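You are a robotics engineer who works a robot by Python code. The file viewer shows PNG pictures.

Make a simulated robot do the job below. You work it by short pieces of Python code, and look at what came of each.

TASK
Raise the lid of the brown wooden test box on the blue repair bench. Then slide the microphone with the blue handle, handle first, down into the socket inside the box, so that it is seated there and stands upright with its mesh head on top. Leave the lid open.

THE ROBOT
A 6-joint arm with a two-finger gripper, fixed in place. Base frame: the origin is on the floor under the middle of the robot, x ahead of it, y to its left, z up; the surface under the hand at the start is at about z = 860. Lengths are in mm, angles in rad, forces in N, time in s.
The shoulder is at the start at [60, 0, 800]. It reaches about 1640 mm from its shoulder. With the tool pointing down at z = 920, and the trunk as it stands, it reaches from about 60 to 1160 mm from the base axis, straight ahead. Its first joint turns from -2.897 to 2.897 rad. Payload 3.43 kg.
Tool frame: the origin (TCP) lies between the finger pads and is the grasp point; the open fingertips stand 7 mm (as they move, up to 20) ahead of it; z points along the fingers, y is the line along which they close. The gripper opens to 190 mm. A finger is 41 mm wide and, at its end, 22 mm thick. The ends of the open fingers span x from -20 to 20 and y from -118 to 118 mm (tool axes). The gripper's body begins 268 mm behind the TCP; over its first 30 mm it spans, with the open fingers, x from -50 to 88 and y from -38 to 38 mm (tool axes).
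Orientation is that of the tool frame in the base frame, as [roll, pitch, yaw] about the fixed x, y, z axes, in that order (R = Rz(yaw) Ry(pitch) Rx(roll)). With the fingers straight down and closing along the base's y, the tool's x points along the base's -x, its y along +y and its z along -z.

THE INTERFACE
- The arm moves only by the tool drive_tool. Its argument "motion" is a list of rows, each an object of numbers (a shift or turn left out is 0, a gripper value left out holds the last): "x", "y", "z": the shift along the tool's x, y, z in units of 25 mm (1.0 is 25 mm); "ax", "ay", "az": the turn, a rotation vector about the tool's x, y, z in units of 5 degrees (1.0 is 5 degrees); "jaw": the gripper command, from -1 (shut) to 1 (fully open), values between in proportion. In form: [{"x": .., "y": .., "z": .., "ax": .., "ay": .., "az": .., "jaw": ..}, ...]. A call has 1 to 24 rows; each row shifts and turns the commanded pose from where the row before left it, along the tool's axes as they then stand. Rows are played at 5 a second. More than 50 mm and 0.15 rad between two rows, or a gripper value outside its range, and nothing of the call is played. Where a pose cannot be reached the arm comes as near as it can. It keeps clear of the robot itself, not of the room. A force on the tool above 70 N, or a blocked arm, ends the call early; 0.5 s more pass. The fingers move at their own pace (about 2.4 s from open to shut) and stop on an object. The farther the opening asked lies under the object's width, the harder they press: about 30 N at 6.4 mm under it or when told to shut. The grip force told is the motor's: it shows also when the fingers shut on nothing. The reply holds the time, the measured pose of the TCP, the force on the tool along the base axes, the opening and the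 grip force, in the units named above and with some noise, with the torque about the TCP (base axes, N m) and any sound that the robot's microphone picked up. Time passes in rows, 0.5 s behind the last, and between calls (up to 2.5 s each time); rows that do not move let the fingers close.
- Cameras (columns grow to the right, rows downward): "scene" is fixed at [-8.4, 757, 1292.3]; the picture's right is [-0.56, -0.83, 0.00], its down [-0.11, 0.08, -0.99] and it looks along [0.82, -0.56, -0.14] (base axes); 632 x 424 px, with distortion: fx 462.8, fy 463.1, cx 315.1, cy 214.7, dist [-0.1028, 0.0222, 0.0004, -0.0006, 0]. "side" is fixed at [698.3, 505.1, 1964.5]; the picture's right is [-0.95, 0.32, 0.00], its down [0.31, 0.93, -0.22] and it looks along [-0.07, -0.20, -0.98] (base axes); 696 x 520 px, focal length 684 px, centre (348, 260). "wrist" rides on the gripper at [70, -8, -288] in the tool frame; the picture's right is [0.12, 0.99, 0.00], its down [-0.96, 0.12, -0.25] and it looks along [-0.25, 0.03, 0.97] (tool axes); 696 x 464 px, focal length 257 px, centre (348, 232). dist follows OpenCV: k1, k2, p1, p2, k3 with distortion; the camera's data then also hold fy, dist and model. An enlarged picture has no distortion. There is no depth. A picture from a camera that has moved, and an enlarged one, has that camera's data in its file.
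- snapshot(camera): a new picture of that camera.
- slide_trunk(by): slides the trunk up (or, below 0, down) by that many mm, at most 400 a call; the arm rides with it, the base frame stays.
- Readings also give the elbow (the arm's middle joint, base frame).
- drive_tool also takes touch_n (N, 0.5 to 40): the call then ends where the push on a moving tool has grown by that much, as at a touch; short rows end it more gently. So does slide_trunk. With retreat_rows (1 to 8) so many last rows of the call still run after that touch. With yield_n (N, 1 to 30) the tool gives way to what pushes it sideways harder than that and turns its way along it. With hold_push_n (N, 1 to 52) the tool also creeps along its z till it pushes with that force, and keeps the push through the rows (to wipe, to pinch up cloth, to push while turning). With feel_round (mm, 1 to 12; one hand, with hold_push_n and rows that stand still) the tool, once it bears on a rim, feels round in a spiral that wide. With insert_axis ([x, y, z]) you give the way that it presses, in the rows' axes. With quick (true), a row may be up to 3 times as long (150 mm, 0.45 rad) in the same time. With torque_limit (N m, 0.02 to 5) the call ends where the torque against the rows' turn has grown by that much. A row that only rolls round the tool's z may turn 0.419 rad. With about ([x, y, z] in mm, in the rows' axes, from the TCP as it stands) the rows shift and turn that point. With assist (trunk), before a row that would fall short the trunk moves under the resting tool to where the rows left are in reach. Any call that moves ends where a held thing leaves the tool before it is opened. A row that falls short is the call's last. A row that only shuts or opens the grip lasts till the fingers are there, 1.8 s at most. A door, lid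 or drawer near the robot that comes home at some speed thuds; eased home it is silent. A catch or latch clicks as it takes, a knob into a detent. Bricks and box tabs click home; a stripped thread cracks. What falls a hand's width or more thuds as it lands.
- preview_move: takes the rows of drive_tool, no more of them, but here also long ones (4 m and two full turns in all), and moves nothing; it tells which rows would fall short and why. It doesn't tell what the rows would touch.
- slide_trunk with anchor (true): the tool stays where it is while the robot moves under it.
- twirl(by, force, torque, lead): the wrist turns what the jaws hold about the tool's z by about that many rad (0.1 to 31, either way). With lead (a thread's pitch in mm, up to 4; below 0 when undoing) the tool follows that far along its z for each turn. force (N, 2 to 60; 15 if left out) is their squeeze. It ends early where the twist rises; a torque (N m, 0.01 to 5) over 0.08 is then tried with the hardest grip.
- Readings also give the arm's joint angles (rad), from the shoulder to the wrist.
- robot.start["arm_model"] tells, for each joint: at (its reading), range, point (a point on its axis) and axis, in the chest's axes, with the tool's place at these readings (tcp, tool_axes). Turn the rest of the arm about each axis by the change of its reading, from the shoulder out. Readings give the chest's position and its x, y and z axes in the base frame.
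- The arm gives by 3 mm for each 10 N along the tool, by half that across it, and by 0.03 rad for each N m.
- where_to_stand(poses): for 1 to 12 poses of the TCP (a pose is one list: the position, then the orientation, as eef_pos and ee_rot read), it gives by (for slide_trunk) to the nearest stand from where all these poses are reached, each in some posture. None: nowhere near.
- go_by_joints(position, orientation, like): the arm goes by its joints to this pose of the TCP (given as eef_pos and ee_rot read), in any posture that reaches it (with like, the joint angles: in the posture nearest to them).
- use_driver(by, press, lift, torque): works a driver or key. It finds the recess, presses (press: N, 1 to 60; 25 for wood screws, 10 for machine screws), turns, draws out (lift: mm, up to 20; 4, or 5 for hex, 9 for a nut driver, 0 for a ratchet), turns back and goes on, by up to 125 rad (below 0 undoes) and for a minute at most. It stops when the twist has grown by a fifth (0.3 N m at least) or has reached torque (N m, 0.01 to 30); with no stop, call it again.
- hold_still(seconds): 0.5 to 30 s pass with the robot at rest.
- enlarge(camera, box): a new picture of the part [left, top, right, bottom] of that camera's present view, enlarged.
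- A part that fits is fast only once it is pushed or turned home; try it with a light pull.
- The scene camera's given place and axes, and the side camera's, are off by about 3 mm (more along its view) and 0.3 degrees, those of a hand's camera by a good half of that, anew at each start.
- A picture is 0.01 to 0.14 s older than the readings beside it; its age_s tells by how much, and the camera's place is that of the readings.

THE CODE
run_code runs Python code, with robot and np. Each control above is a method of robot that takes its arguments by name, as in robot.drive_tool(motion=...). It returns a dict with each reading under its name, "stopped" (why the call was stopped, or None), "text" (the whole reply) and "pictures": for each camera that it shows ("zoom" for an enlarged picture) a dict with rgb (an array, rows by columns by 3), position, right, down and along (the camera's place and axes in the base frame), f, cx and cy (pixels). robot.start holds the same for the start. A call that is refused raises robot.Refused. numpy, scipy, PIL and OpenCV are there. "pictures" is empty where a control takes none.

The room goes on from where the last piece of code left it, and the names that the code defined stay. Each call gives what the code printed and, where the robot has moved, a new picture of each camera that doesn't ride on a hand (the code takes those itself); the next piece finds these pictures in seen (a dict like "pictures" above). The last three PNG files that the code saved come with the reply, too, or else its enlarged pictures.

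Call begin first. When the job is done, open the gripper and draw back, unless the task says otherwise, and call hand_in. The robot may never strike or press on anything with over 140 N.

Request:
begin()

```text
The code runs in /workdir/runs/start0.
time_s: 0.0
eef_pos: [566.4, 156.8, 1300.7]
ee_rot: [3.141, 0.0, 3.141]
ft_force: [0.9, 0.2, -0.2]
wrist_torque: [-0.01, 0.02, 0.01]
finger_gap: 189.9
gripper_force: 0.0
joint angles: [-0.3, 0.021, 0.0, 1.222, 0.0, 1.901, 0.302]
elbow: [116.2, 19.3, 1503.4]
trunk travel left (down, up): [-175.0, 65.0]
chest position: [0.5, 0.8, 799.5]
chest axes: [[1.0, -0.0002, 0.0], [0.0002, 1.0, -0.0001], [0.0, 0.0001, 1.0]]
at 0 s; pictures: scene, side
```

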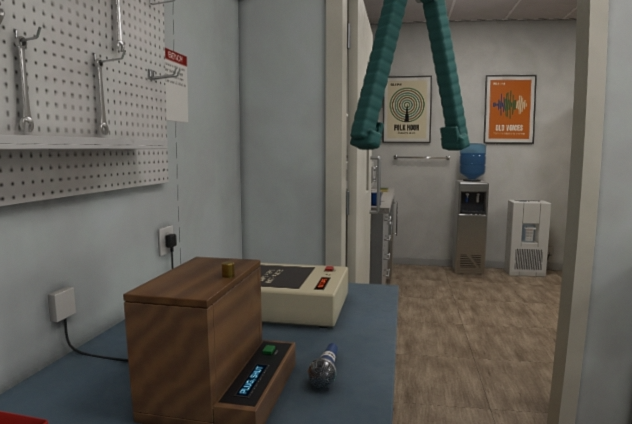

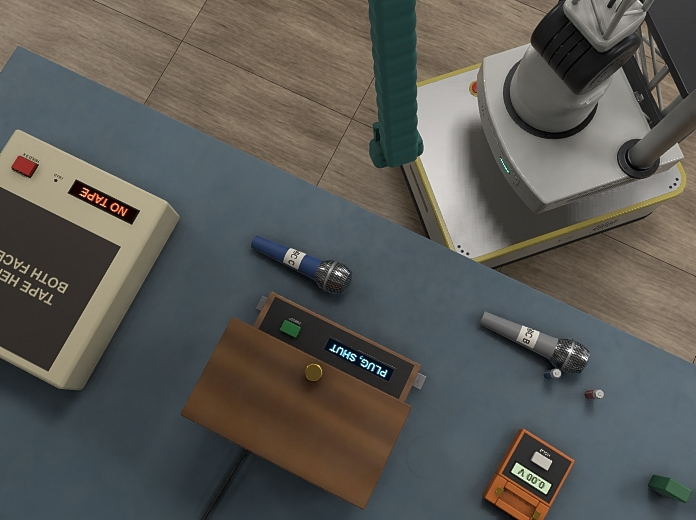

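```python
import json
print({k:(v if k not in('pictures',) else None) for k,v in robot.start.items()})
for c,p in robot.start['pictures'].items():
    print(c,{k:v for k,v in p.items() if k!='rgb'})
from PIL import Image
r=robot.snapshot(camera='wrist')
p=r['pictures']['wrist']
print({k:v for k,v in p.items() if k!='rgb'})
Image.fromarray(p['rgb']).save('w0.png')
z1=robot.enlarge(camera='side',box=[160,210,460,520])['pictures']['zoom']
Image.fromarray(z1['rgb']).save('z1.png')
z2=robot.enlarge(camera='scene',box=[100,230,380,424])['pictures']['zoom']
Image.fromarray(z2['rgb']).save('z2.png')
print({k:v for k,v in z1.items() if k!='rgb'},z1['rgb'].shape)
print({k:v for k,v in z2.items() if k!='rgb'},z2['rgb'].shape)
```

```text
{'stopped': None, 'text': 'time_s: 0.0\neef_pos: [566.4, 156.8, 1300.7]\nee_rot: [3.141, 0.0, 3.141]\nft_force: [0.9, 0.2, -0.2]\nwrist_torque: [-0.01, 0.02, 0.01]\nfinger_gap: 189.9\ngripper_force: 0.0\njoint angles: [-0.3, 0.021, 0.0, 1.222, 0.0, 1.901, 0.302]\nelbow: [116.2, 19.3, 1503.4]\ntrunk travel left (down, up): [-175.0, 65.0]\nchest position: [0.5, 0.8, 799.5]\nchest axes: [[1.0, -0.0002, 0.0], [0.0002, 1.0, -0.0001], [0.0, 0.0001, 1.0]]', 'time_s': 0.0, 'eef_pos': [566.4, 156.8, 1300.7], 'ee_rot': [3.141, 0.0, 3.141], 'ft_force': [0.9, 0.2, -0.2], 'wrist_torque': [-0.01, 0.02, 0.01], 'finger_gap': 189.9, 'gripper_force': 0.0, 'joint angles': [-0.3, 0.021, 0.0, 1.222, 0.0, 1.901, 0.302], 'elbow': [116.2, 19.3, 1503.4], 'trunk travel left (down, up)': [-175.0, 65.0], 'chest position': [0.5, 0.8, 799.5], 'chest axes': [[1.0, -0.0002, 0.0], [0.0002, 1.0, -0.0001], [0.0, 0.0001, 1.0]], 'pictures': None, 'arm_model': {'at': [-0.30089, 0.02025, 0.0, 1.22138, 0.0, 1.89997, 0.30107], 'range': [[-2.86234, 2.86234], [-1.46608, 2.05949], [0.0, 0.0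], [0.03491, 2.56563], [-2.86234, 2.86234], [-2.00713, 2.00713], [-3.00197, 3.00197]], 'point': [[60.0, -0.1, -214.3], [60.0, -0.1, 0.1], [64.1, 1.2, 212.3], [119.1, 18.2, 706.6], [252.6, 59.6, 804.6], [567.5, 157.3, 917.3], [567.5, 157.4, 847.3]], 'axis': [[0.0, 0.0001, -1.0], [-0.2964, 0.9551, 0.0001], [0.0, 0.0, 0.0], [-0.2964, 0.9551, 0.0001], [0.9038, 0.2805, 0.3233], [-0.2964, 0.9551, 0.0001], [0.0, 0.0001, -1.0]], 'slides': [False, False, False, False, False, False, False], 'tcp': [567.5, 157.4, 502.3], 'tool_axes': [[-1.0, 0.0002, 0.0], [0.0002, 1.0, 0.0001], [0.0, 0.0001, -1.0]]}}
scene {'position': array([  -8.4,  757. , 1292.3]), 'right': array([-0.5613, -0.8276,  0.    ]), 'down': array([-0.1123,  0.0762, -0.9907]), 'along': array([ 0.8199, -0.5561, -0.1357]), 'f': 462.8, 'cx': 315.1, 'cy': 214.7, 'fy': 463.1, 'dist': array([-0.1028,  0.0222,  0.0004, -0.0006,  0.    ]), 'model': 'radial', 'age_s': 0.093}
wrist {'position': array([ 497.6,  149.5, 1589. ]), 'right': array([-1.176e-01,  9.930e-01,  5.000e-04]), 'down': array([0.9622, 0.1138, 0.2472]), 'along': array([ 0.2453,  0.0295, -0.969 ]), 'f': 256.7, 'cx': 348.0, 'cy': 232.0, 'age_s': 0.039}
side {'position': array([ 698.3,  505.1, 1964.5]), 'right': array([-0.9478,  0.3189,  0.    ]), 'down': array([ 0.3114,  0.9254, -0.2158]), 'along': array([-0.0688, -0.2046, -0.9764]), 'f': 683.6, 'cx': 348.0, 'cy': 260.0, 'age_s': 0.082}
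{'position': array([ 497.6,  149.5, 1589. ]), 'right': array([-1.176e-01,  9.930e-01,  5.000e-04]), 'down': array([0.9622, 0.1138, 0.2472]), 'along': array([ 0.2453,  0.0295, -0.969 ]), 'f': 256.7, 'cx': 348.0, 'cy': 232.0, 'age_s': 0.039}
{'position': array([ 698.3,  505.1, 1964.5]), 'right': array([-0.9478,  0.3189,  0.    ]), 'down': array([ 0.3114,  0.9254, -0.2158]), 'along': array([-0.0688, -0.2046, -0.9764]), 'f': 1146.7, 'cx': 411.7, 'cy': 83.9, 'age_s': 0.082} (520, 696, 3)
{'position': array([  -8.4,  757. , 1292.3]), 'right': array([-0.5613, -0.8276,  0.    ]), 'down': array([-0.1123,  0.0762, -0.9907]), 'along': array([ 0.8199, -0.5561, -0.1357]), 'f': 961.6, 'cx': 479.8, 'cy': -31.9, 'age_s': 0.093} (421, 632, 3)
at 0 s; pictures: w0.png, z1.png, z2.png
```

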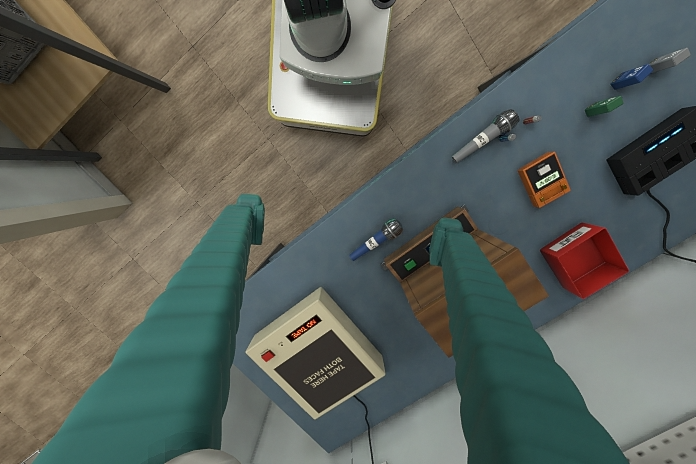

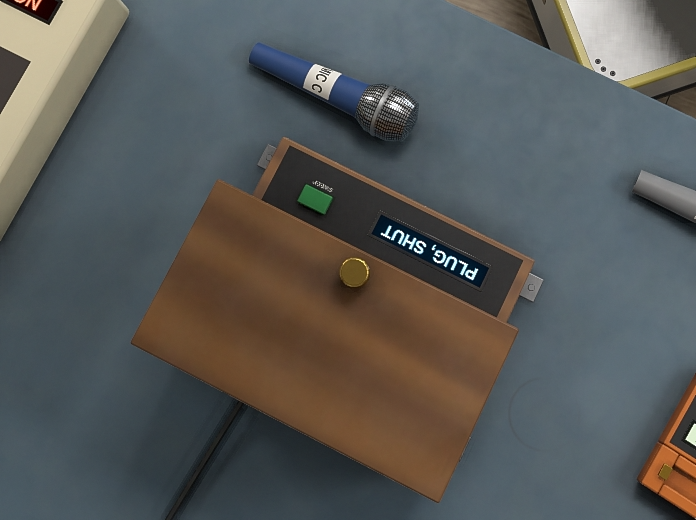

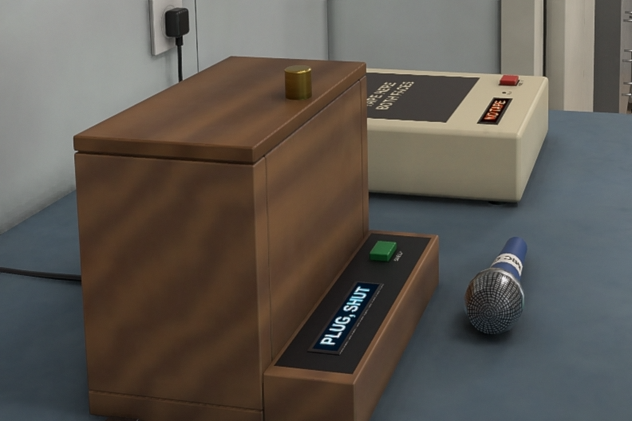

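```python
from scipy.spatial.transform import Rotation as Rot
import cv2
np.set_printoptions(precision=3,suppress=True)
def ray(p,u,v):
    if 'dist' in p and p.get('dist') is not None and np.any(p['dist']):
        K=np.array([[p['f'],0,p['cx']],[0,p.get('fy',p['f']),p['cy']],[0,0,1]])
        x,y=cv2.undistortPoints(np.array([[[u,v]]],float),K,np.array(p['dist'],float))[0,0]
    else:
        x=(u-p['cx'])/p['f']; y=(v-p['cy'])/p.get('fy',p['f'])
    d=np.array(p['along'])+x*np.array(p['right'])+y*np.array(p['down'])
    return np.array(p['position'],float),d/np.linalg.norm(d)
def tri(*obs):
    A=np.zeros((3,3));b=np.zeros(3);rs=[]
    for p,u,v in obs:
        o,d=ray(p,u,v);M=np.eye(3)-np.outer(d,d);A+=M;b+=M@o;rs.append((o,M))
    X=np.linalg.solve(A,b)
    return X,[round(float(np.linalg.norm(M@(X-o))),1) for o,M in rs]
def onz(p,u,v,z):
    o,d=ray(p,u,v);return o+d*(z-o[2])/d[2]
def proj(p,X):
    d=np.array(X,float)-p['position'];z=d@p['along'];x=d@p['right']/z;y=d@p['down']/z
    if 'dist' in p and p.get('dist') is not None and np.any(p['dist']):
        k1,k2,p1,p2,k3=p['dist'];r2=x*x+y*y;f=1+k1*r2+k2*r2*r2
        x,y=x*f+2*p1*x*y+p2*(r2+2*x*x),y*f+p1*(r2+2*y*y)+2*p2*x*y
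    return np.array([p['cx']+p['f']*x,p['cy']+p.get('fy',p['f'])*y])
pairs={'front near':((518,329),(253,148)),'back near':((441,502),(74,138)),'front far':((219,180),(366,62)),'back far':((131,343),(231,57)),'knob':((354,272),(298,68)),'head':((388,112),(493,301)),'green':((315,197),(384,247)),'tail':((254,55),(517,246)),'console near':((534,259),(353,376)),'console far':((284,138),(439,235))}
P={}
for k,(a,b) in pairs.items():
    P[k],e=tri((z1,*a),(z2,*b));print(k,P[k],e)
w0=p
print(proj(w0,P['head']),proj(w0,P['tail']),proj(w0,P['green']))
a=robot.enlarge(camera='side',box=[230,210,380,320])['pictures']['zoom'];Image.fromarray(a['rgb']).save('a.png')
b=robot.enlarge(camera='scene',box=[110,240,280,350])['pictures']['zoom'];Image.fromarray(b['rgb']).save('b.png')
c=robot.enlarge(camera='wrist',box=[330,180,570,370])['pictures']['zoom'];Image.fromarray(c['rgb']).save('c.png')
```

```text
front near [ 619.705  524.095 1075.862] [0.8, 0.8]
back near [ 715.384  622.948 1075.585] [0.9, 0.9]
front far [ 801.491  342.163 1077.248] [1.9, 1.9]
back far [ 900.191  439.898 1076.132] [1.5, 1.5]
knob [ 723.329  445.059 1101.405] [1.4, 1.4]
head [651.916 296.458 883.714] [1.2, 1.2]
green [741.761 356.653 916.087] [1.2, 1.2]
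tail [756.965 195.648 870.758] [3.7, 3.7]
console near [570.504 474.022 912.114] [0.6, 0.6]
console far [752.148 292.295 908.131] [2.7, 2.7]
[393.081 228.767] [353.048 258.064] [411.152 264.947]
at 0 s; pictures: a.png, b.png, c.png
```

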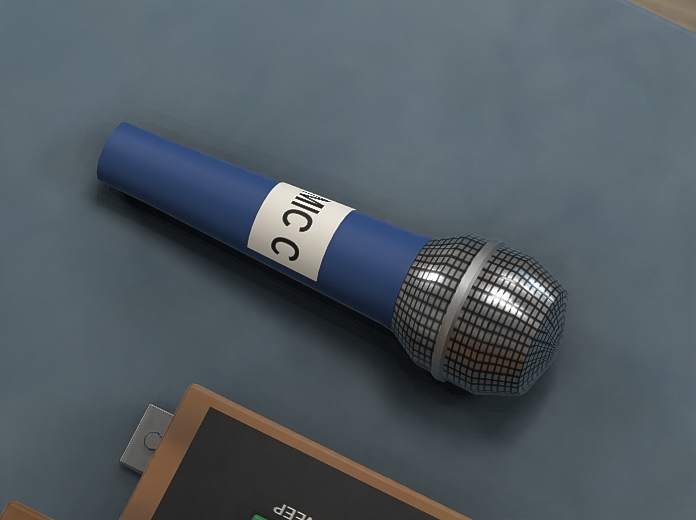

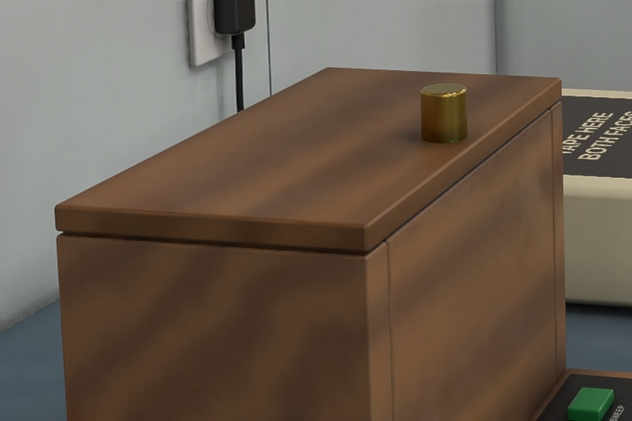

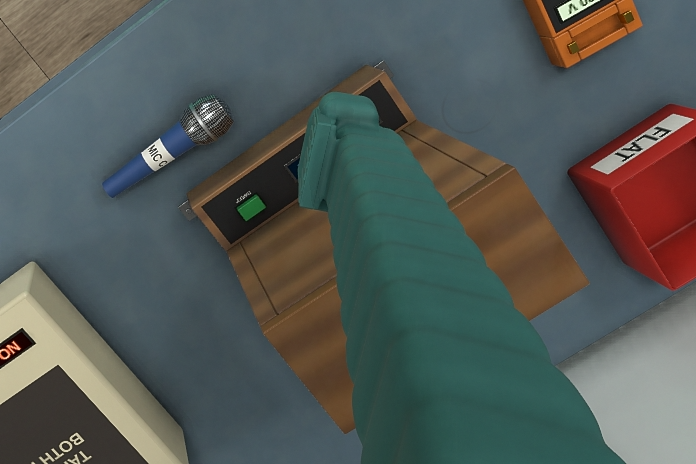

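```python
U=np.array([1,1,0])/2**.5; V=np.array([-1,1,0])/2**.5; Z=np.array([0,0,1.])
def uvz(X): X=np.array(X);return np.array([X@U,X@V,X[2]])
def W(u,v,z): return u*U+v*V+z*Z
for k in P: print(k,uvz(P[k]))
for px in [(330,451),(540,330),(690,252),(250,275),(600,0),(515,118),(455,158),(545,180),(585,260),(320,290),(385,375)]:
    print(px,uvz(onz(w0,*px,860)))
sc=robot.start['pictures']['scene']
print(robot.start['arm_model'])
Image.fromarray(w0['rgb']).resize((1392,928),Image.LANCZOS).save('a.png')
b=robot.enlarge(camera='scene',box=[0,0,316,260])['pictures']['zoom'];Image.fromarray(b['rgb']).save('b.png')
```

```text
front near [ 808.789  -67.607 1075.862]
back near [ 946.344  -65.362 1075.585]
front far [ 808.685 -324.794 1077.248]
back far [ 947.586 -325.476 1076.132]
knob [ 826.175 -196.766 1101.405]
head [ 670.601 -251.347  883.714]
green [ 776.696 -272.312  916.087]
tail [ 673.599 -396.911  870.758]
console near [738.592 -68.223 912.114]
console far [ 738.532 -325.165  908.131]
(330, 451) [1226.833 -937.955  860.   ]
(540, 330) [1247.868  -74.571  860.   ]
(690, 252) [1285.817  404.401  860.   ]
(250, 275) [ 524.709 -680.576  860.   ]
(600, 0) [527.503 463.653 860.   ]
(515, 118) [632.727 176.147 860.   ]
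(455, 158) [620.883  -2.442 860.   ]
(545, 180) [826.279 162.911 860.   ]
(585, 260) [1114.74   146.405  860.   ]
(320, 290) [ 696.021 -544.544  860.   ]
(385, 375) [1077.958 -573.794  860.   ]
{'at': [-0.30089, 0.02025, 0.0, 1.22138, 0.0, 1.89997, 0.30107], 'range': [[-2.86234, 2.86234], [-1.46608, 2.05949], [0.0, 0.0], [0.03491, 2.56563], [-2.86234, 2.86234], [-2.00713, 2.00713], [-3.00197, 3.00197]], 'point': [[60.0, -0.1, -214.3], [60.0, -0.1, 0.1], [64.1, 1.2, 212.3], [119.1, 18.2, 706.6], [252.6, 59.6, 804.6], [567.5, 157.3, 917.3], [567.5, 157.4, 847.3]], 'axis': [[0.0, 0.0001, -1.0], [-0.2964, 0.9551, 0.0001], [0.0, 0.0, 0.0], [-0.2964, 0.9551, 0.0001], [0.9038, 0.2805, 0.3233], [-0.2964, 0.9551, 0.0001], [0.0, 0.0001, -1.0]], 'slides': [False, False, False, False, False, False, False], 'tcp': [567.5, 157.4, 502.3], 'tool_axes': [[-1.0, 0.0002, 0.0], [0.0002, 1.0, 0.0001], [0.0, 0.0001, -1.0]]}
at 0 s; pictures: a.png, b.png
```

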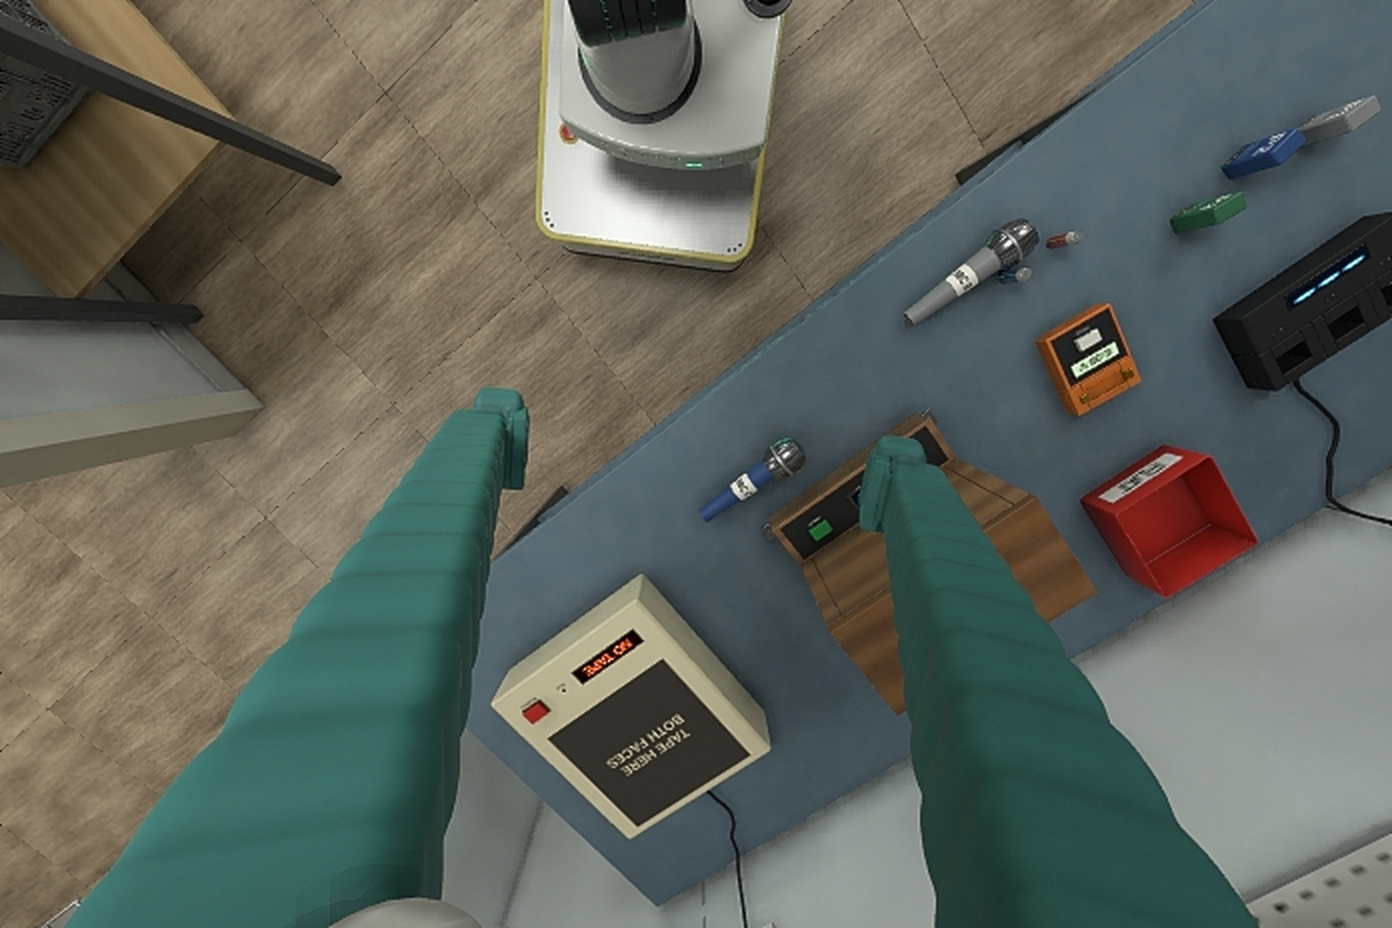

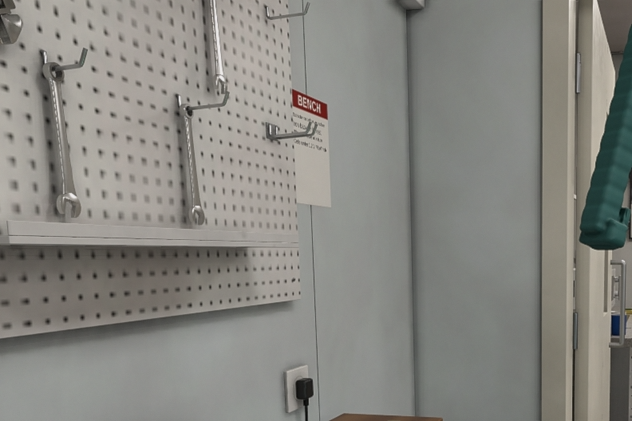

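```python
from scipy.optimize import least_squares
AM=robot.start['arm_model']
last=dict(robot.start)
def Rof(r): return Rot.from_euler('xyz',r['ee_rot']).as_matrix()
def pose(): return np.array(last['eef_pos'],float),Rof(last)
def fk(q,chest=None):
    if chest is None: chest=np.array(last.get('chest position',[0.5,.8,799.5]))
    R=np.eye(3);t=np.zeros(3);pts=[]
    for i in range(7):
        a=np.array(AM['axis'][i]);pt=np.array(AM['point'][i])
        pts.append(R@pt+t+chest)
        if np.linalg.norm(a)<.5: continue
        Ri=Rot.from_rotvec(a/np.linalg.norm(a)*(q[i]-AM['at'][i])).as_matrix()
        t=R@(pt-Ri@pt)+t;R=R@Ri
    return R@np.array(AM['tcp'])+t+chest,R@np.array(AM['tool_axes']).T,np.array(pts)
IDX=[0,1,3,4,5,6]
def ik(p,R,q0,chest=None):
    lo=np.array([AM['range'][i][0] for i in IDX]);hi=np.array([AM['range'][i][1] for i in IDX])
    def f(x):
        q=np.zeros(7);q[IDX]=x;pp,RR,_=fk(q,chest)
        return np.r_[pp-p,300*Rot.from_matrix(RR@R.T).as_rotvec()]
    s=least_squares(f,np.clip(np.array(q0)[IDX],lo+1e-3,hi-1e-3),bounds=(lo,hi))
    q=np.zeros(7);q[IDX]=s.x;return q,round(float(np.linalg.norm(s.fun)),1)
def frame(z,x):
    z=np.array(z,float);z/=np.linalg.norm(z);x=np.array(x,float);x-=z*(x@z);x/=np.linalg.norm(x)
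    return np.c_[x,np.cross(z,x),z]
def Rfront(pitch):  # tool points to +u, pitched down by pitch deg, camera below / on the robot's side
    a=np.radians(pitch);return frame(np.cos(a)*U-np.sin(a)*Z,-np.sin(a)*U-np.cos(a)*Z)
def Rside(pitch):  # tool points to -v, pitched down, camera on top
    a=np.radians(pitch);return frame(-np.cos(a)*V-np.sin(a)*Z,-np.sin(a)*V+np.cos(a)*Z)
def rows_to(poses,start=None,jaw=None,step=40,rstep=0.12):
    p0,R0=start if start is not None else pose();rows=[]
    for p1,R1 in poses:
        p1=np.array(p1,float);rv=Rot.from_matrix(R0.T@R1).as_rotvec()
        n=max(1,int(np.ceil(max(np.linalg.norm(p1-p0)/step,np.linalg.norm(rv)/rstep))))
        Rc=R0
        for i in range(n):
            d=Rc.T@((p1-p0)/n)/25;a=rv/n/np.radians(5)
            row=dict(x=d[0],y=d[1],z=d[2],ax=a[0],ay=a[1],az=a[2])
            row={k:float(v) for k,v in row.items()}
            if jaw is not None: row['jaw']=float(jaw)
            rows.append(row);Rc=Rc@Rot.from_rotvec(rv/n).as_matrix()
        p0,R0=p1,R1
    return rows
def show(r=None):
    r=r or last
    R=Rof(r)
    print('t',r['time_s'],'uvz',uvz(r['eef_pos']).round(1),'z',uvz(R[:,2]),'x',uvz(R[:,0]),'F',uvz(r['ft_force']).round(1),'T',uvz(r['wrist_torque']).round(2),'gap',r['finger_gap'],r['gripper_force'],'q',r['joint angles'],'stop',r['stopped'])
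    extra=[l for l in r['text'].split('\n') if l.split(':')[0] not in ('time_s','eef_pos','ee_rot','ft_force','wrist_torque','finger_gap','gripper_force','joint angles','elbow','trunk travel left (down, up)','chest position','chest axes')]
    if extra: print('   ',extra)
def drive(rows,**kw):
    global last
    for i in range(0,len(rows),24):
        r=robot.drive_tool(motion=rows[i:i+24],**kw);last=r
        if r['stopped']: break
    show(r);return r
def goto(p,R=None,jaw=None,step=40,rstep=0.12,**kw):
    if R is None: R=pose()[1]
    return drive(rows_to([(p,R)],jaw=jaw,step=step,rstep=rstep),**kw)
def jw(gap): return float(np.clip(gap/95-1,-1,1))
def snap(cam,name=None,box=None):
    p=robot.enlarge(camera=cam,box=box)['pictures']['zoom'] if box is not None else robot.snapshot(camera=cam)['pictures'][cam]
    if name: Image.fromarray(p['rgb']).save(name)
    return p
q=np.array(last['joint angles'])
print(fk(q)[:2])
for pit,u,z in [(60,700,1250),(30,720,1150),(10,740,1110),(10,820,1100),(0,820,1100),(45,880,1180),(90,980,1190)]:
    q,e=ik(W(u,-197,z),Rfront(pit),q);print(pit,q,e,[uvz(x).round() for x in fk(q)[2][[3,5]]])
q=np.array(last['joint angles'])
for pit in [90,60,40,30,20,10]:
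    q,e=ik(W(670,-251,886),Rside(pit),q if pit<90 else [-.3,.3,0,1.4,0,1.5,-1.5]);print('side',pit,q,e,[uvz(x).round() for x in fk(q)[2][[3,5]]])
snap('scene','a.png',[150,35,210,130]);
```

```text
(array([ 567.97 ,  157.696, 1301.111]), array([[-1.   ,  0.002, -0.002],
       [ 0.002,  1.   , -0.001],
       [ 0.002, -0.001, -1.   ]]))
60 [-0.454 -0.109  0.     1.574  0.177  1.182 -0.358] 0.0 [array([  15.,  -33., 1508.]), array([ 492., -197., 1609.])]
30 [-0.332 -0.27   0.     2.203  1.102  0.439 -1.299] 0.0 [array([ -85.,   20., 1494.]), array([ 361., -197., 1357.])]
10 [-0.293 -0.171  0.     2.513  2.371  0.732 -2.61 ] 0.0 [array([ -22.,   -7., 1505.]), array([ 331., -197., 1182.])]
10 [-0.388 -0.053  0.     2.429  2.522  0.716 -2.721] 0.0 [array([  53.,  -46., 1509.]), array([ 411., -197., 1172.])]
0 [-0.381  0.04   0.     2.529  2.671  1.049 -2.893] 0.0 [array([ 113.,  -72., 1505.]), array([ 405., -197., 1100.])]
45 [-0.691 -0.023  0.     1.8    2.862 -0.546 -2.97 ] 67.1 [array([  74.,  -45., 1508.]), array([ 583.,  -93., 1450.])]
90 [-0.765  0.576  0.     0.674  2.862 -1.803 -3.002] 114.6 [array([ 469.,  -51., 1367.]), array([ 940.,  -61., 1573.])]
side 90 [-0.464  0.19   0.     1.841 -0.     1.111 -1.892] 0.0 [array([ 214.,  -99., 1486.]), array([ 670., -251., 1301.])]
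side 60 [-0.783  0.179  0.     1.974 -0.605  1.073 -1.254] 0.0 [array([ 216.,  -43., 1487.]), array([ 670.,  -44., 1245.])]
side 40 [-0.958  0.265  0.     2.063 -0.935  1.218 -0.868] 0.0 [array([ 271.,   -3., 1470.]), array([ 670.,   67., 1153.])]
side 30 [-1.021  0.333  0.     2.103 -1.054  1.319 -0.709] 0.0 [array([ 312.,   22., 1453.]), array([ 670.,  108., 1094.])]
side 20 [-1.067  0.415  0.     2.139 -1.147  1.43  -0.568] 0.0 [array([ 359.,   49., 1428.]), array([ 670.,  139., 1028.])]
side 10 [-1.094  0.508  0.     2.169 -1.218  1.55  -0.441] 0.0 [array([ 411.,   75., 1395.]), array([670., 158., 958.])]
at 0 s; pictures: a.png
```

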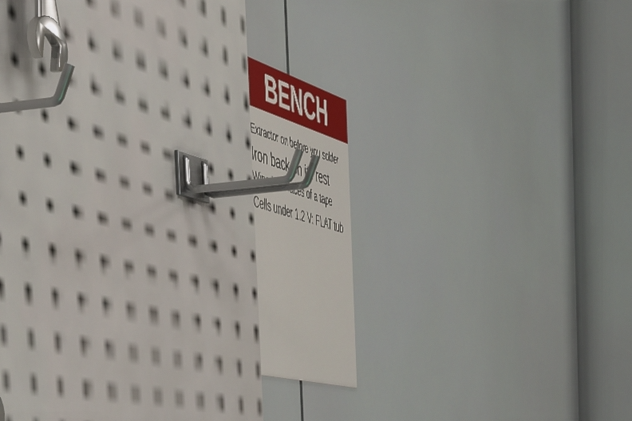

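```python
def check(poses,n=4,q=None,start=None):
    q=np.array(last['joint angles']) if q is None else q;p0,R0=start or pose()
    for p1,R1 in poses:
        rv=Rot.from_matrix(R0.T@R1).as_rotvec()
        for s in np.arange(1,n+1)/n:
            q,e=ik(p0+(p1-p0)*s,R0@Rot.from_rotvec(rv*s).as_matrix(),q)
            pts=fk(q)[2];print(q.round(2),e,'elbow',uvz(pts[3]).round(),'wrist',uvz(pts[5]).round())
        p0,R0=p1,R1
    return q
def lidpose(p,R,deg,h=(947,1064)):
    H=W(h[0],0,h[1]);Q=Rot.from_rotvec(V*np.radians(deg)).as_matrix()
    return H+Q@(p-H),Q@R
g=(W(826,-193,1102),Rside(8))
path=[(W(700,-197,1280),Rside(90)),(W(826,-150,1190),Rside(8))]
check(path+[g,lidpose(*g,50),lidpose(*g,105)],n=3)
drive(rows_to(path,jaw=jw(70)))
w1=snap('wrist','a.png')
```

```text
[-0.4   0.08  0.    1.17  0.    1.89 -0.39] 0.0 elbow [ 138.  -81. 1501.] wrist [ 574. -259. 1709.]
[-0.48  0.15  0.    1.09  0.    1.9  -1.09] 0.0 elbow [ 189.  -88. 1492.] wrist [ 637. -228. 1702.]
[-0.55  0.23  0.    1.   -0.    1.91 -1.8 ] 0.0 elbow [ 246.  -90. 1478.] wrist [ 700. -197. 1695.]
[-0.86  0.23  0.    1.16 -0.49  1.77 -1.59] 0.0 elbow [ 248.  -27. 1478.] wrist [ 742.    9. 1619.]
[-1.07  0.3   0.    1.36 -0.92  1.74 -1.33] 0.0 elbow [ 290.   29. 1461.] wrist [ 784.  173. 1460.]
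[-1.15  0.45  0.    1.54 -1.28  1.84 -1.08] 0.0 elbow [ 372.   85. 1415.] wrist [ 826.  261. 1248.]
[-1.14  0.46  0.    1.59 -1.28  1.81 -1.03] 0.0 elbow [ 379.   82. 1412.] wrist [ 826.  247. 1219.]
[-1.12  0.47  0.    1.63 -1.27  1.78 -0.98] 0.0 elbow [ 387.   78. 1408.] wrist [ 826.  232. 1189.]
[-1.11  0.48  0.    1.67 -1.27  1.76 -0.93] 0.0 elbow [ 396.   75. 1404.] wrist [ 826.  218. 1160.]
[-1.09  0.52  0.    1.56 -1.28  1.8  -1.3 ] 0.0 elbow [ 417.   76. 1390.] wrist [ 867.  218. 1184.]
[-1.08  0.56  0.    1.44 -1.3   1.85 -1.67] 0.0 elbow [ 441.   78. 1374.] wrist [ 906.  218. 1203.]
[-1.07  0.6   0.    1.33 -1.34  1.9  -2.03] 0.0 elbow [ 466.   80. 1356.] wrist [ 943.  218. 1218.]
[-1.05  0.68  0.    1.22 -1.38  1.93 -2.39] 0.0 elbow [ 508.   85. 1319.] wrist [ 991.  218. 1199.]
[-1.04  0.76  0.    1.11 -1.44  1.95 -2.76] 0.0 elbow [ 546.   90. 1282.] wrist [1034.  218. 1178.]
[-1.04  0.79  0.    1.12 -1.51  1.92 -3.  ] 26.1 elbow [ 562.   92. 1264.] wrist [1045.  217. 1139.]
t 7.4 uvz [ 826.7 -150.7 1192.9] z [ 0.004 -0.991 -0.136] x [-0.002 -0.136  0.991] F [ 0.5 -0.1 -0.4] T [0.03 0.   0.01] gap 69.7 0.1 q [-1.155, 0.452, 0.0, 1.538, -1.288, 1.841, -1.084] stop None
    ["joints allow a turn about the tool's z of: [4.014, -1.92]"]
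at 7 s; pictures: scene, side, a.png
```

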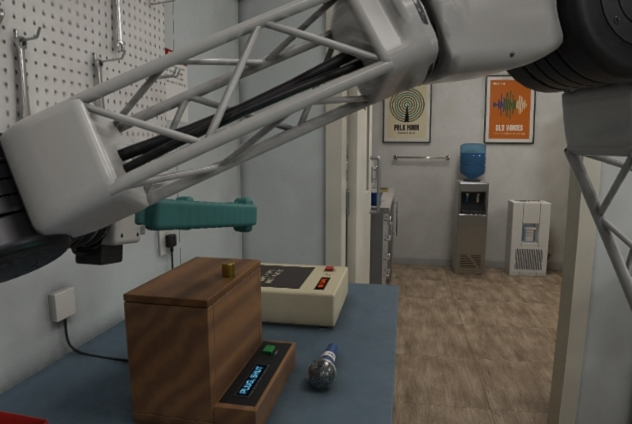

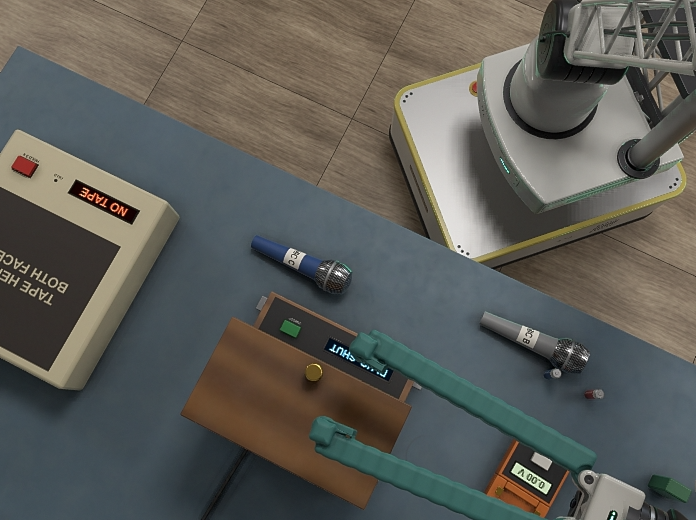

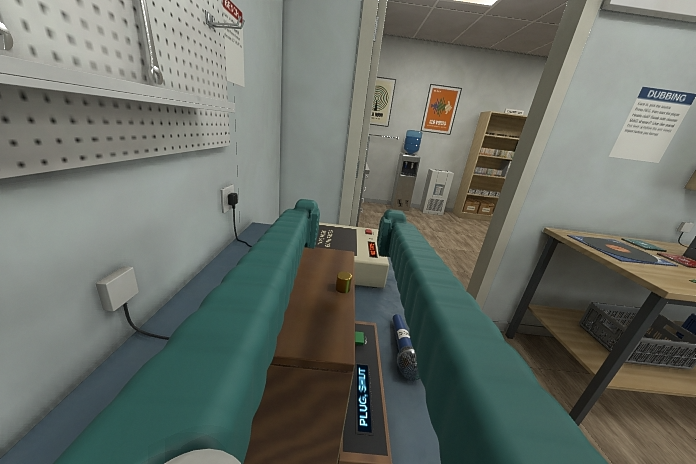

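```python
k1=snap('wrist','a.png',[270,230,430,390])
print({k:v for k,v in k1.items() if k!='rgb'})
for n in ['knob','front near','front far','head','tail']: print(n,proj(k1,P[n]))
k2=snap('side','b.png',[255,332,375,422])
k3=snap('scene','c.png',[180,235,280,302])
print(proj(k2,P['knob']),proj(k3,P['knob']))
```

```text
{'position': array([ 501. ,  678.6, 1301.3]), 'right': array([-0.689, -0.716,  0.115]), 'down': array([-0.346,  0.184, -0.92 ]), 'along': array([ 0.637, -0.673, -0.375]), 'f': 744.5, 'cx': 342.2, 'cy': 5.8, 'age_s': 0.023}
knob [324.334 132.989]
front near [350.245 394.168]
front far [354.186  65.215]
head [519.522 387.428]
tail [479.491 256.064]
[340.272 225.016] [300.875 172.71 ]
at 7 s; pictures: a.png, b.png, c.png
```

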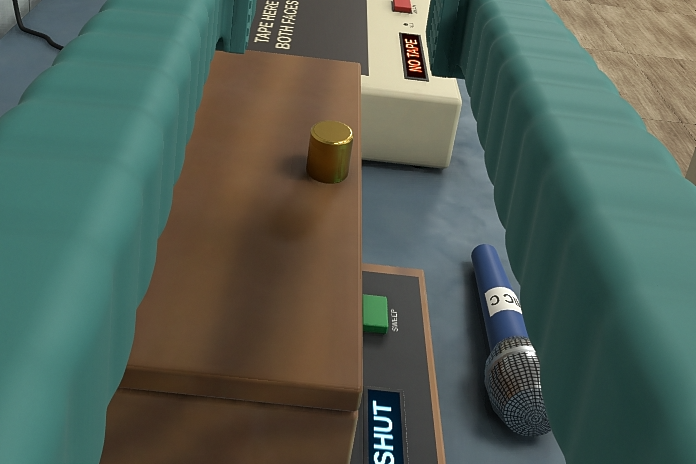

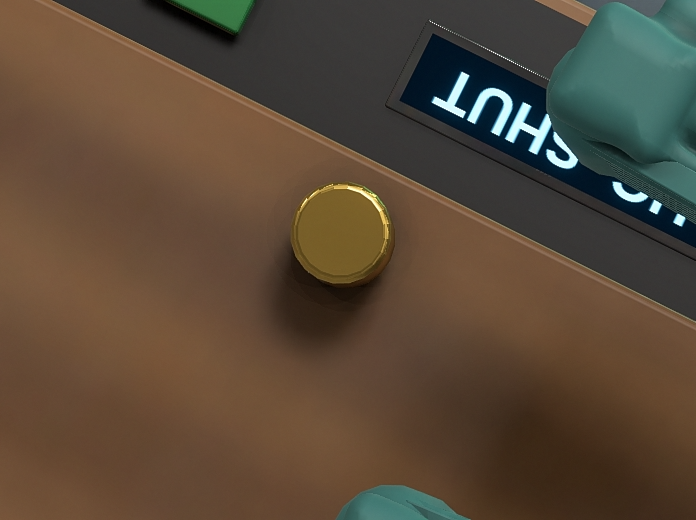

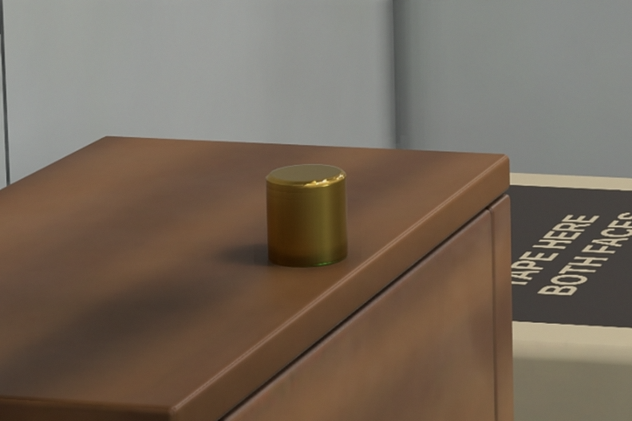

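```python
X,e=tri((k1,331,132),(k2,341,233),(k3,306,175));print(uvz(X),e)
X,e=tri((k1,331,132),(k2,341,233));print(uvz(X),e)
X,e=tri((k1,362,386),(z1,518,329),(z2,253,148));print(uvz(X),e)
X,e=tri((k1,361,63),(z1,219,180),(z2,366,62));print(uvz(X),e)
print('shelf',uvz(tri((w1,230,112),(sc,168,146))[0]), 'board',uvz(tri((w1,227,147),(sc,168,182))[0]),'hook',uvz(tri((w1,241,20),(sc,178,71))[0]))
def Rside2(p): return Rside(p)@np.diag([-1,-1,1.])
Rz=lambda d: Rot.from_rotvec([0,0,np.radians(d)]).as_matrix()
path=[(W(826,-150,1215),Rside(8)),(W(826,-150,1215),Rside(8)@Rz(90)),(W(826,-150,1215),Rside2(8)),(W(975,-150,1200),Rside2(12))]
check(path,n=1)
drive(rows_to(path))
w2=snap('wrist','a.png')
```

```text
[ 825.012 -196.339 1101.634] [2.3, 2.6, 0.9]
[ 825.297 -195.759 1103.021] [2.3, 2.3]
[ 807.43   -67.923 1077.365] [3.1, 2.3, 1.4]
[ 807.133 -324.216 1078.583] [3.0, 3.5, 1.0]
shelf [1179.831 -655.766 1306.06 ] board [1234.441 -746.173 1199.391] hook [1135.723 -642.187 1511.766]
[-1.15  0.44  0.    1.51 -1.29  1.86 -1.12] 0.0 elbow [ 366.   83. 1419.] wrist [ 826.  261. 1273.]
[-1.15  0.44  0.    1.51 -1.29  1.86  0.45] 0.0 elbow [ 366.   83. 1419.] wrist [ 826.  261. 1273.]
[-1.15  0.44  0.    1.51 -1.29  1.86  2.02] 0.0 elbow [ 366.   83. 1419.] wrist [ 826.  261. 1273.]
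[-1.1   0.65  0.    1.11 -1.3   1.83  1.82] 0.0 elbow [ 487.  100. 1334.] wrist [ 975.  256. 1286.]
t 14.8 uvz [ 978.1 -149.8 1196.8] z [-0.013 -0.977 -0.214] x [ 0.004  0.214 -0.977] F [-0.9 -0.8 -0.3] T [-0.07  0.    0.06] gap 69.7 0.1 q [-1.091, 0.663, 0.0, 1.08, -1.292, 1.84, 1.817] stop None
    ["joints allow a turn about the tool's z of: [1.047, -4.712]"]
at 15 s; pictures: scene, side, a.png
```

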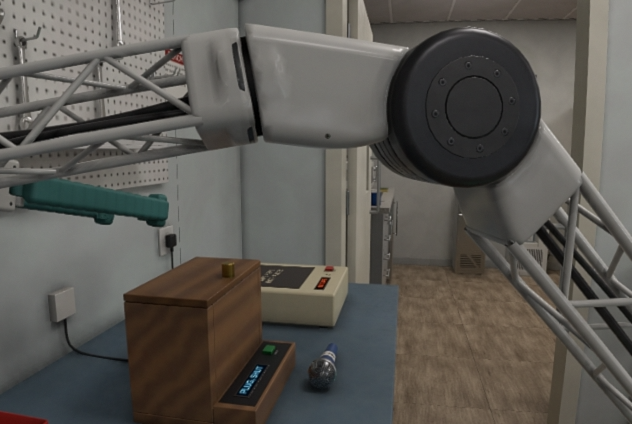

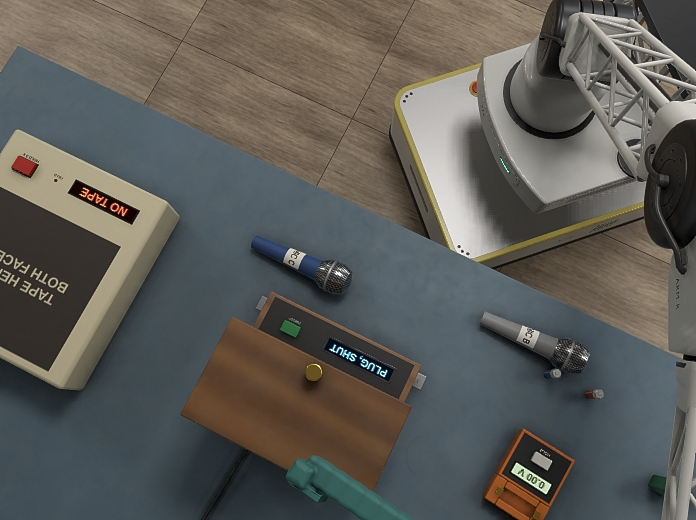

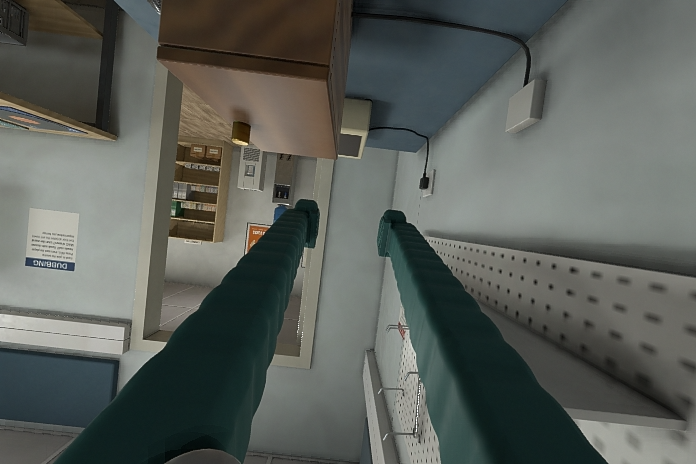

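```python
snap('wrist','b.png',[270,20,400,170])
drive(rows_to([(W(825,-165,1190),Rside2(8)),(W(825,-190,1125),Rside2(8))],jaw=jw(60)))
goto(W(825,-192,1112),Rside2(8),step=8,touch_n=6)
w3=snap('wrist','a.png',[250,140,450,290])
s3=snap('scene','c.png',[150,215,300,315])
```

```text
t 16.7 uvz [ 821.6 -191.1 1126.9] z [ 0.009 -0.991 -0.134] x [-0.     0.134 -0.991] F [-0.1 -0.4  0.8] T [-0.01  0.01  0.03] gap 60.6 0.1 q [-1.112, 0.463, 0.0, 1.663, -1.285, 1.765, 2.176] stop None
    ["joints allow a turn about the tool's z of: [0.698, -5.061]"]
t 17.7 uvz [ 826.  -192.1 1111.8] z [-0.002 -0.99  -0.143] x [-0.002  0.143 -0.99 ] F [-0.   0.1 -0.1] T [0.04 0.03 0.  ] gap 60.6 0.1 q [-1.107, 0.478, 0.0, 1.656, -1.272, 1.761, 2.185] stop None
    ["joints allow a turn about the tool's z of: [0.698, -5.061]"]
at 18 s; pictures: scene, side, b.png, a.png, c.png
```

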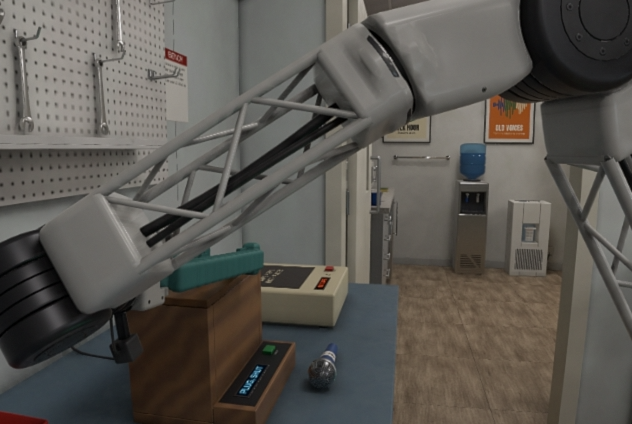

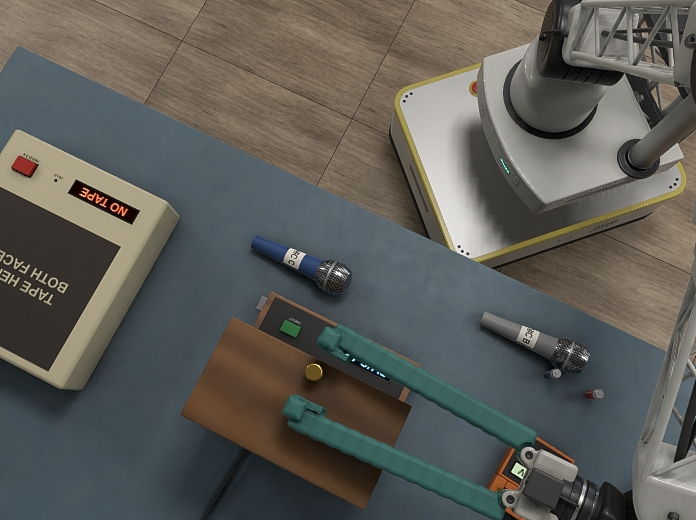

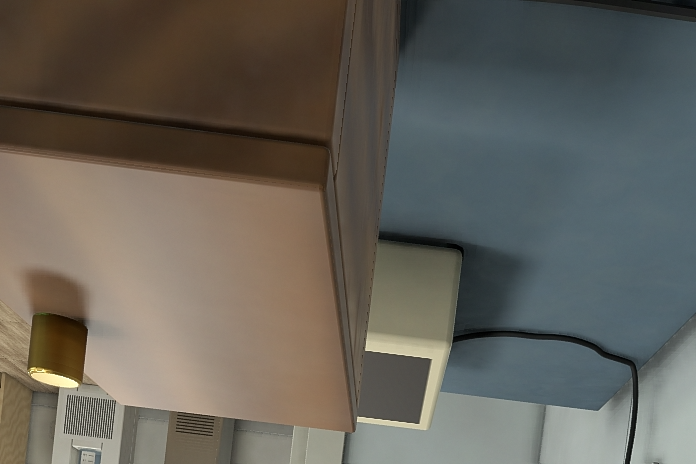

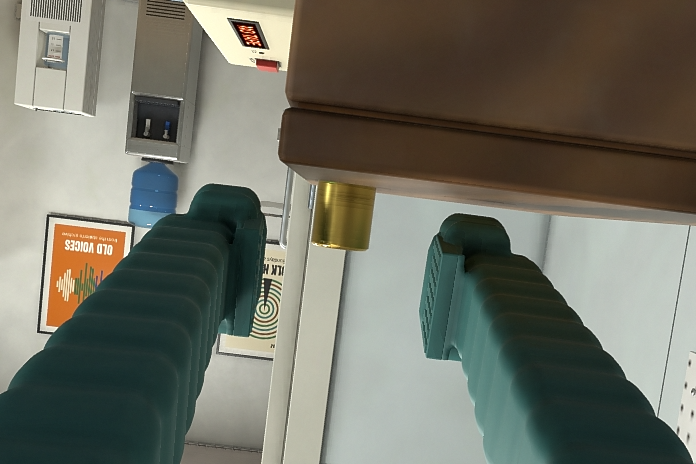

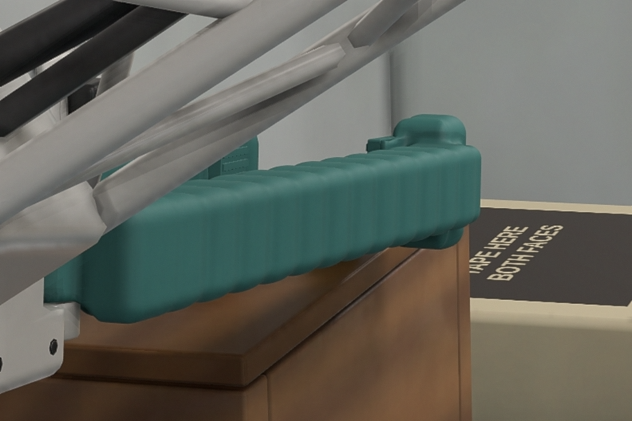

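```python
goto(W(825.5,-194,1103.5),Rside2(8),step=4,touch_n=4)
drive([{'jaw':jw(30)}]+[{}]*2)
drive([{'jaw':jw(17)}]+[{}]*4)
w3=snap('wrist','a.png',[250,140,450,290])
s3=snap('side','c.png',[255,332,375,422])
```

```text
t 18.7 uvz [ 825.7 -193.1 1104.8] z [ 0.002 -0.991 -0.132] x [ 0.     0.132 -0.991] F [ 0.4 -0.1  0.3] T [-0.04  0.01  0.02] gap 60.6 0.1 q [-1.107, 0.485, 0.0, 1.672, -1.278, 1.758, 2.208] stop None
    ["joints allow a turn about the tool's z of: [0.698, -5.061]"]
t 20.1 uvz [ 825.1 -194.9 1104.8] z [-0.001 -0.991 -0.133] x [-0.     0.133 -0.991] F [0.1 0.4 0.7] T [ 0.01 -0.01  0.01] gap 29.6 0.1 q [-1.105, 0.483, 0.0, 1.672, -1.278, 1.758, 2.206] stop None
    ['mean force: [0.02, 0.06, 0.06]', "joints allow a turn about the tool's z of: [0.698, -5.061]"]
t 21.9 uvz [ 822.9 -193.5 1104.4] z [-0.004 -0.991 -0.132] x [-0.003  0.132 -0.991] F [-7.8  1.1  1.6] T [0.   0.   0.03] gap 21.9 17.6 q [-1.107, 0.483, 0.0, 1.676, -1.276, 1.759, 2.204] stop None
    ['mean force: [-4.93, -4.42, -0.04]', "joints allow a turn about the tool's z of: [0.698, -5.061]"]
at 22 s; pictures: scene, side, a.png, c.png
```

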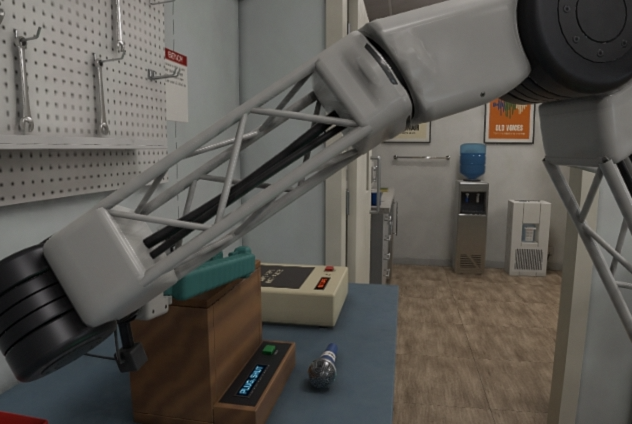

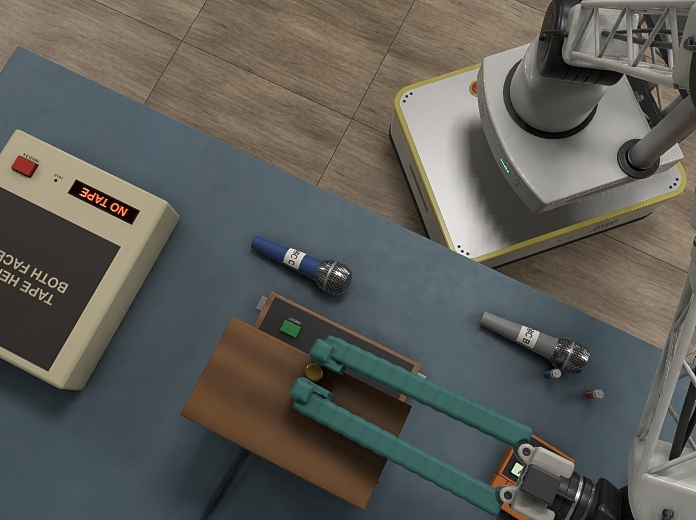

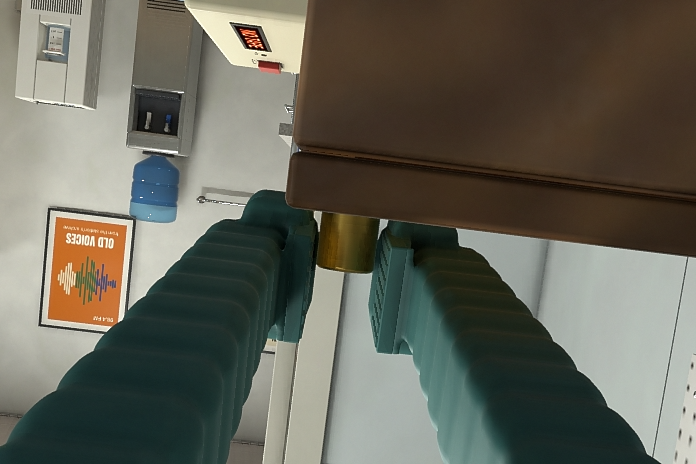

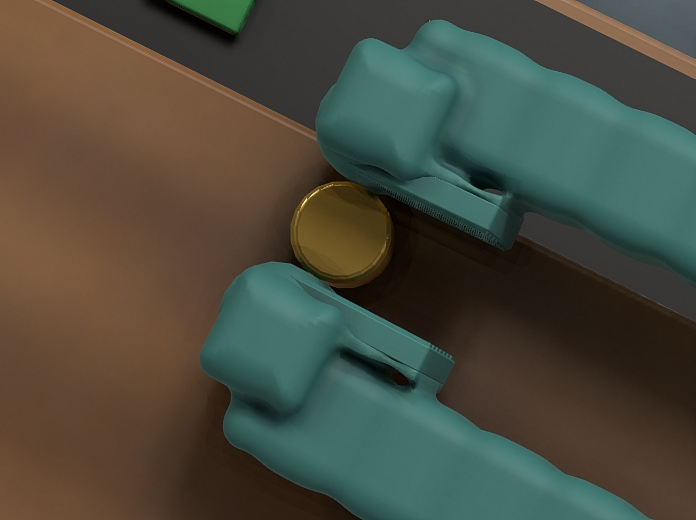

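```python
def shift(d,**kw):
    R=pose()[1];n=max(1,int(np.ceil(np.linalg.norm(d)/kw.pop('step',30))));x=R.T@np.array(d,float)/25/n
    return drive([dict(x=float(x[0]),y=float(x[1]),z=float(x[2])) for i in range(n)]+[{}]*kw.pop('rest',0),**kw)
drive([{'jaw':jw(30)}])
shift(W(-1.8,-4,-0.5))
drive([{'jaw':jw(16.5)}]+[{}]*4)
G0=pose(); ang=0
def arc(a0,a1,h=(947,1064),da=2.5,**kw):
    n=int(round(abs(a1-a0)/da))
    ps=[lidpose(*G0,a,h) for a in np.linspace(a0,a1,n+1)]
    return drive(rows_to(ps[1:],start=ps[0])+[{}]*3,**kw)
arc(0,5,da=1.25,touch_n=15)
if not last['stopped']: arc(5,15,touch_n=15)
w3=snap('wrist','a.png')
```

```text
t 23.6 uvz [ 824.1 -192.9 1104.1] z [-0.005 -0.991 -0.133] x [-0.003  0.133 -0.991] F [-0.1 -0.7 -0.1] T [-0.01  0.02  0.  ] gap 30.4 0.1 q [-1.107, 0.483, 0.0, 1.676, -1.276, 1.761, 2.206] stop None
    ['mean force: [-0.34, -0.82, 0.2]', "joints allow a turn about the tool's z of: [0.698, -5.061]"]
t 24.2 uvz [ 824.9 -198.1 1103.9] z [-0.005 -0.991 -0.133] x [-0.003  0.133 -0.991] F [ 0.2 -0.4 -0.2] T [ 0.    0.01 -0.03] gap 30.4 0.0 q [-1.101, 0.483, 0.0, 1.676, -1.278, 1.758, 2.206] stop None
    ["joints allow a turn about the tool's z of: [0.698, -5.061]"]
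t 25.8 uvz [ 823.9 -197.4 1104.2] z [ 0.004 -0.99  -0.14 ] x [-0.005  0.14  -0.99 ] F [-1.7 -0.6  1.6] T [ 0.01  0.03 -0.04] gap 20.8 17.5 q [-1.103, 0.476, 0.0, 1.682, -1.278, 1.747, 2.203] stop None
    ['mean force: [-0.54, -0.84, 0.76]', "joints allow a turn about the tool's z of: [0.698, -5.061]"]
t 27.4 uvz [ 826.5 -197.2 1114.2] z [-0.01  -0.99  -0.138] x [-0.087  0.138 -0.987] F [-3.7 -0.8 -3.2] T [-0.    0.07 -0.01] gap 20.8 16.5 q [-1.1, 0.48, 0.0, 1.655, -1.276, 1.765, 2.098] stop None
    ['mean force: [-2.0, -2.42, -2.59]', "joints allow a turn about the tool's z of: [0.873, -5.061]"]
t 29.1 uvz [ 836.2 -198.1 1134.9] z [-0.035 -0.99  -0.135] x [-0.258  0.14  -0.956] F [-1.8  1.6 -2.5] T [ 0.07 -0.07 -0.09] gap 20.8 17.1 q [-1.091, 0.496, 0.0, 1.587, -1.279, 1.798, 1.874] stop None
    ['mean force: [-2.1, -0.49, -2.71]', "joints allow a turn about the tool's z of: [1.047, -4.887]"]
at 29 s; pictures: scene, side, a.png
```

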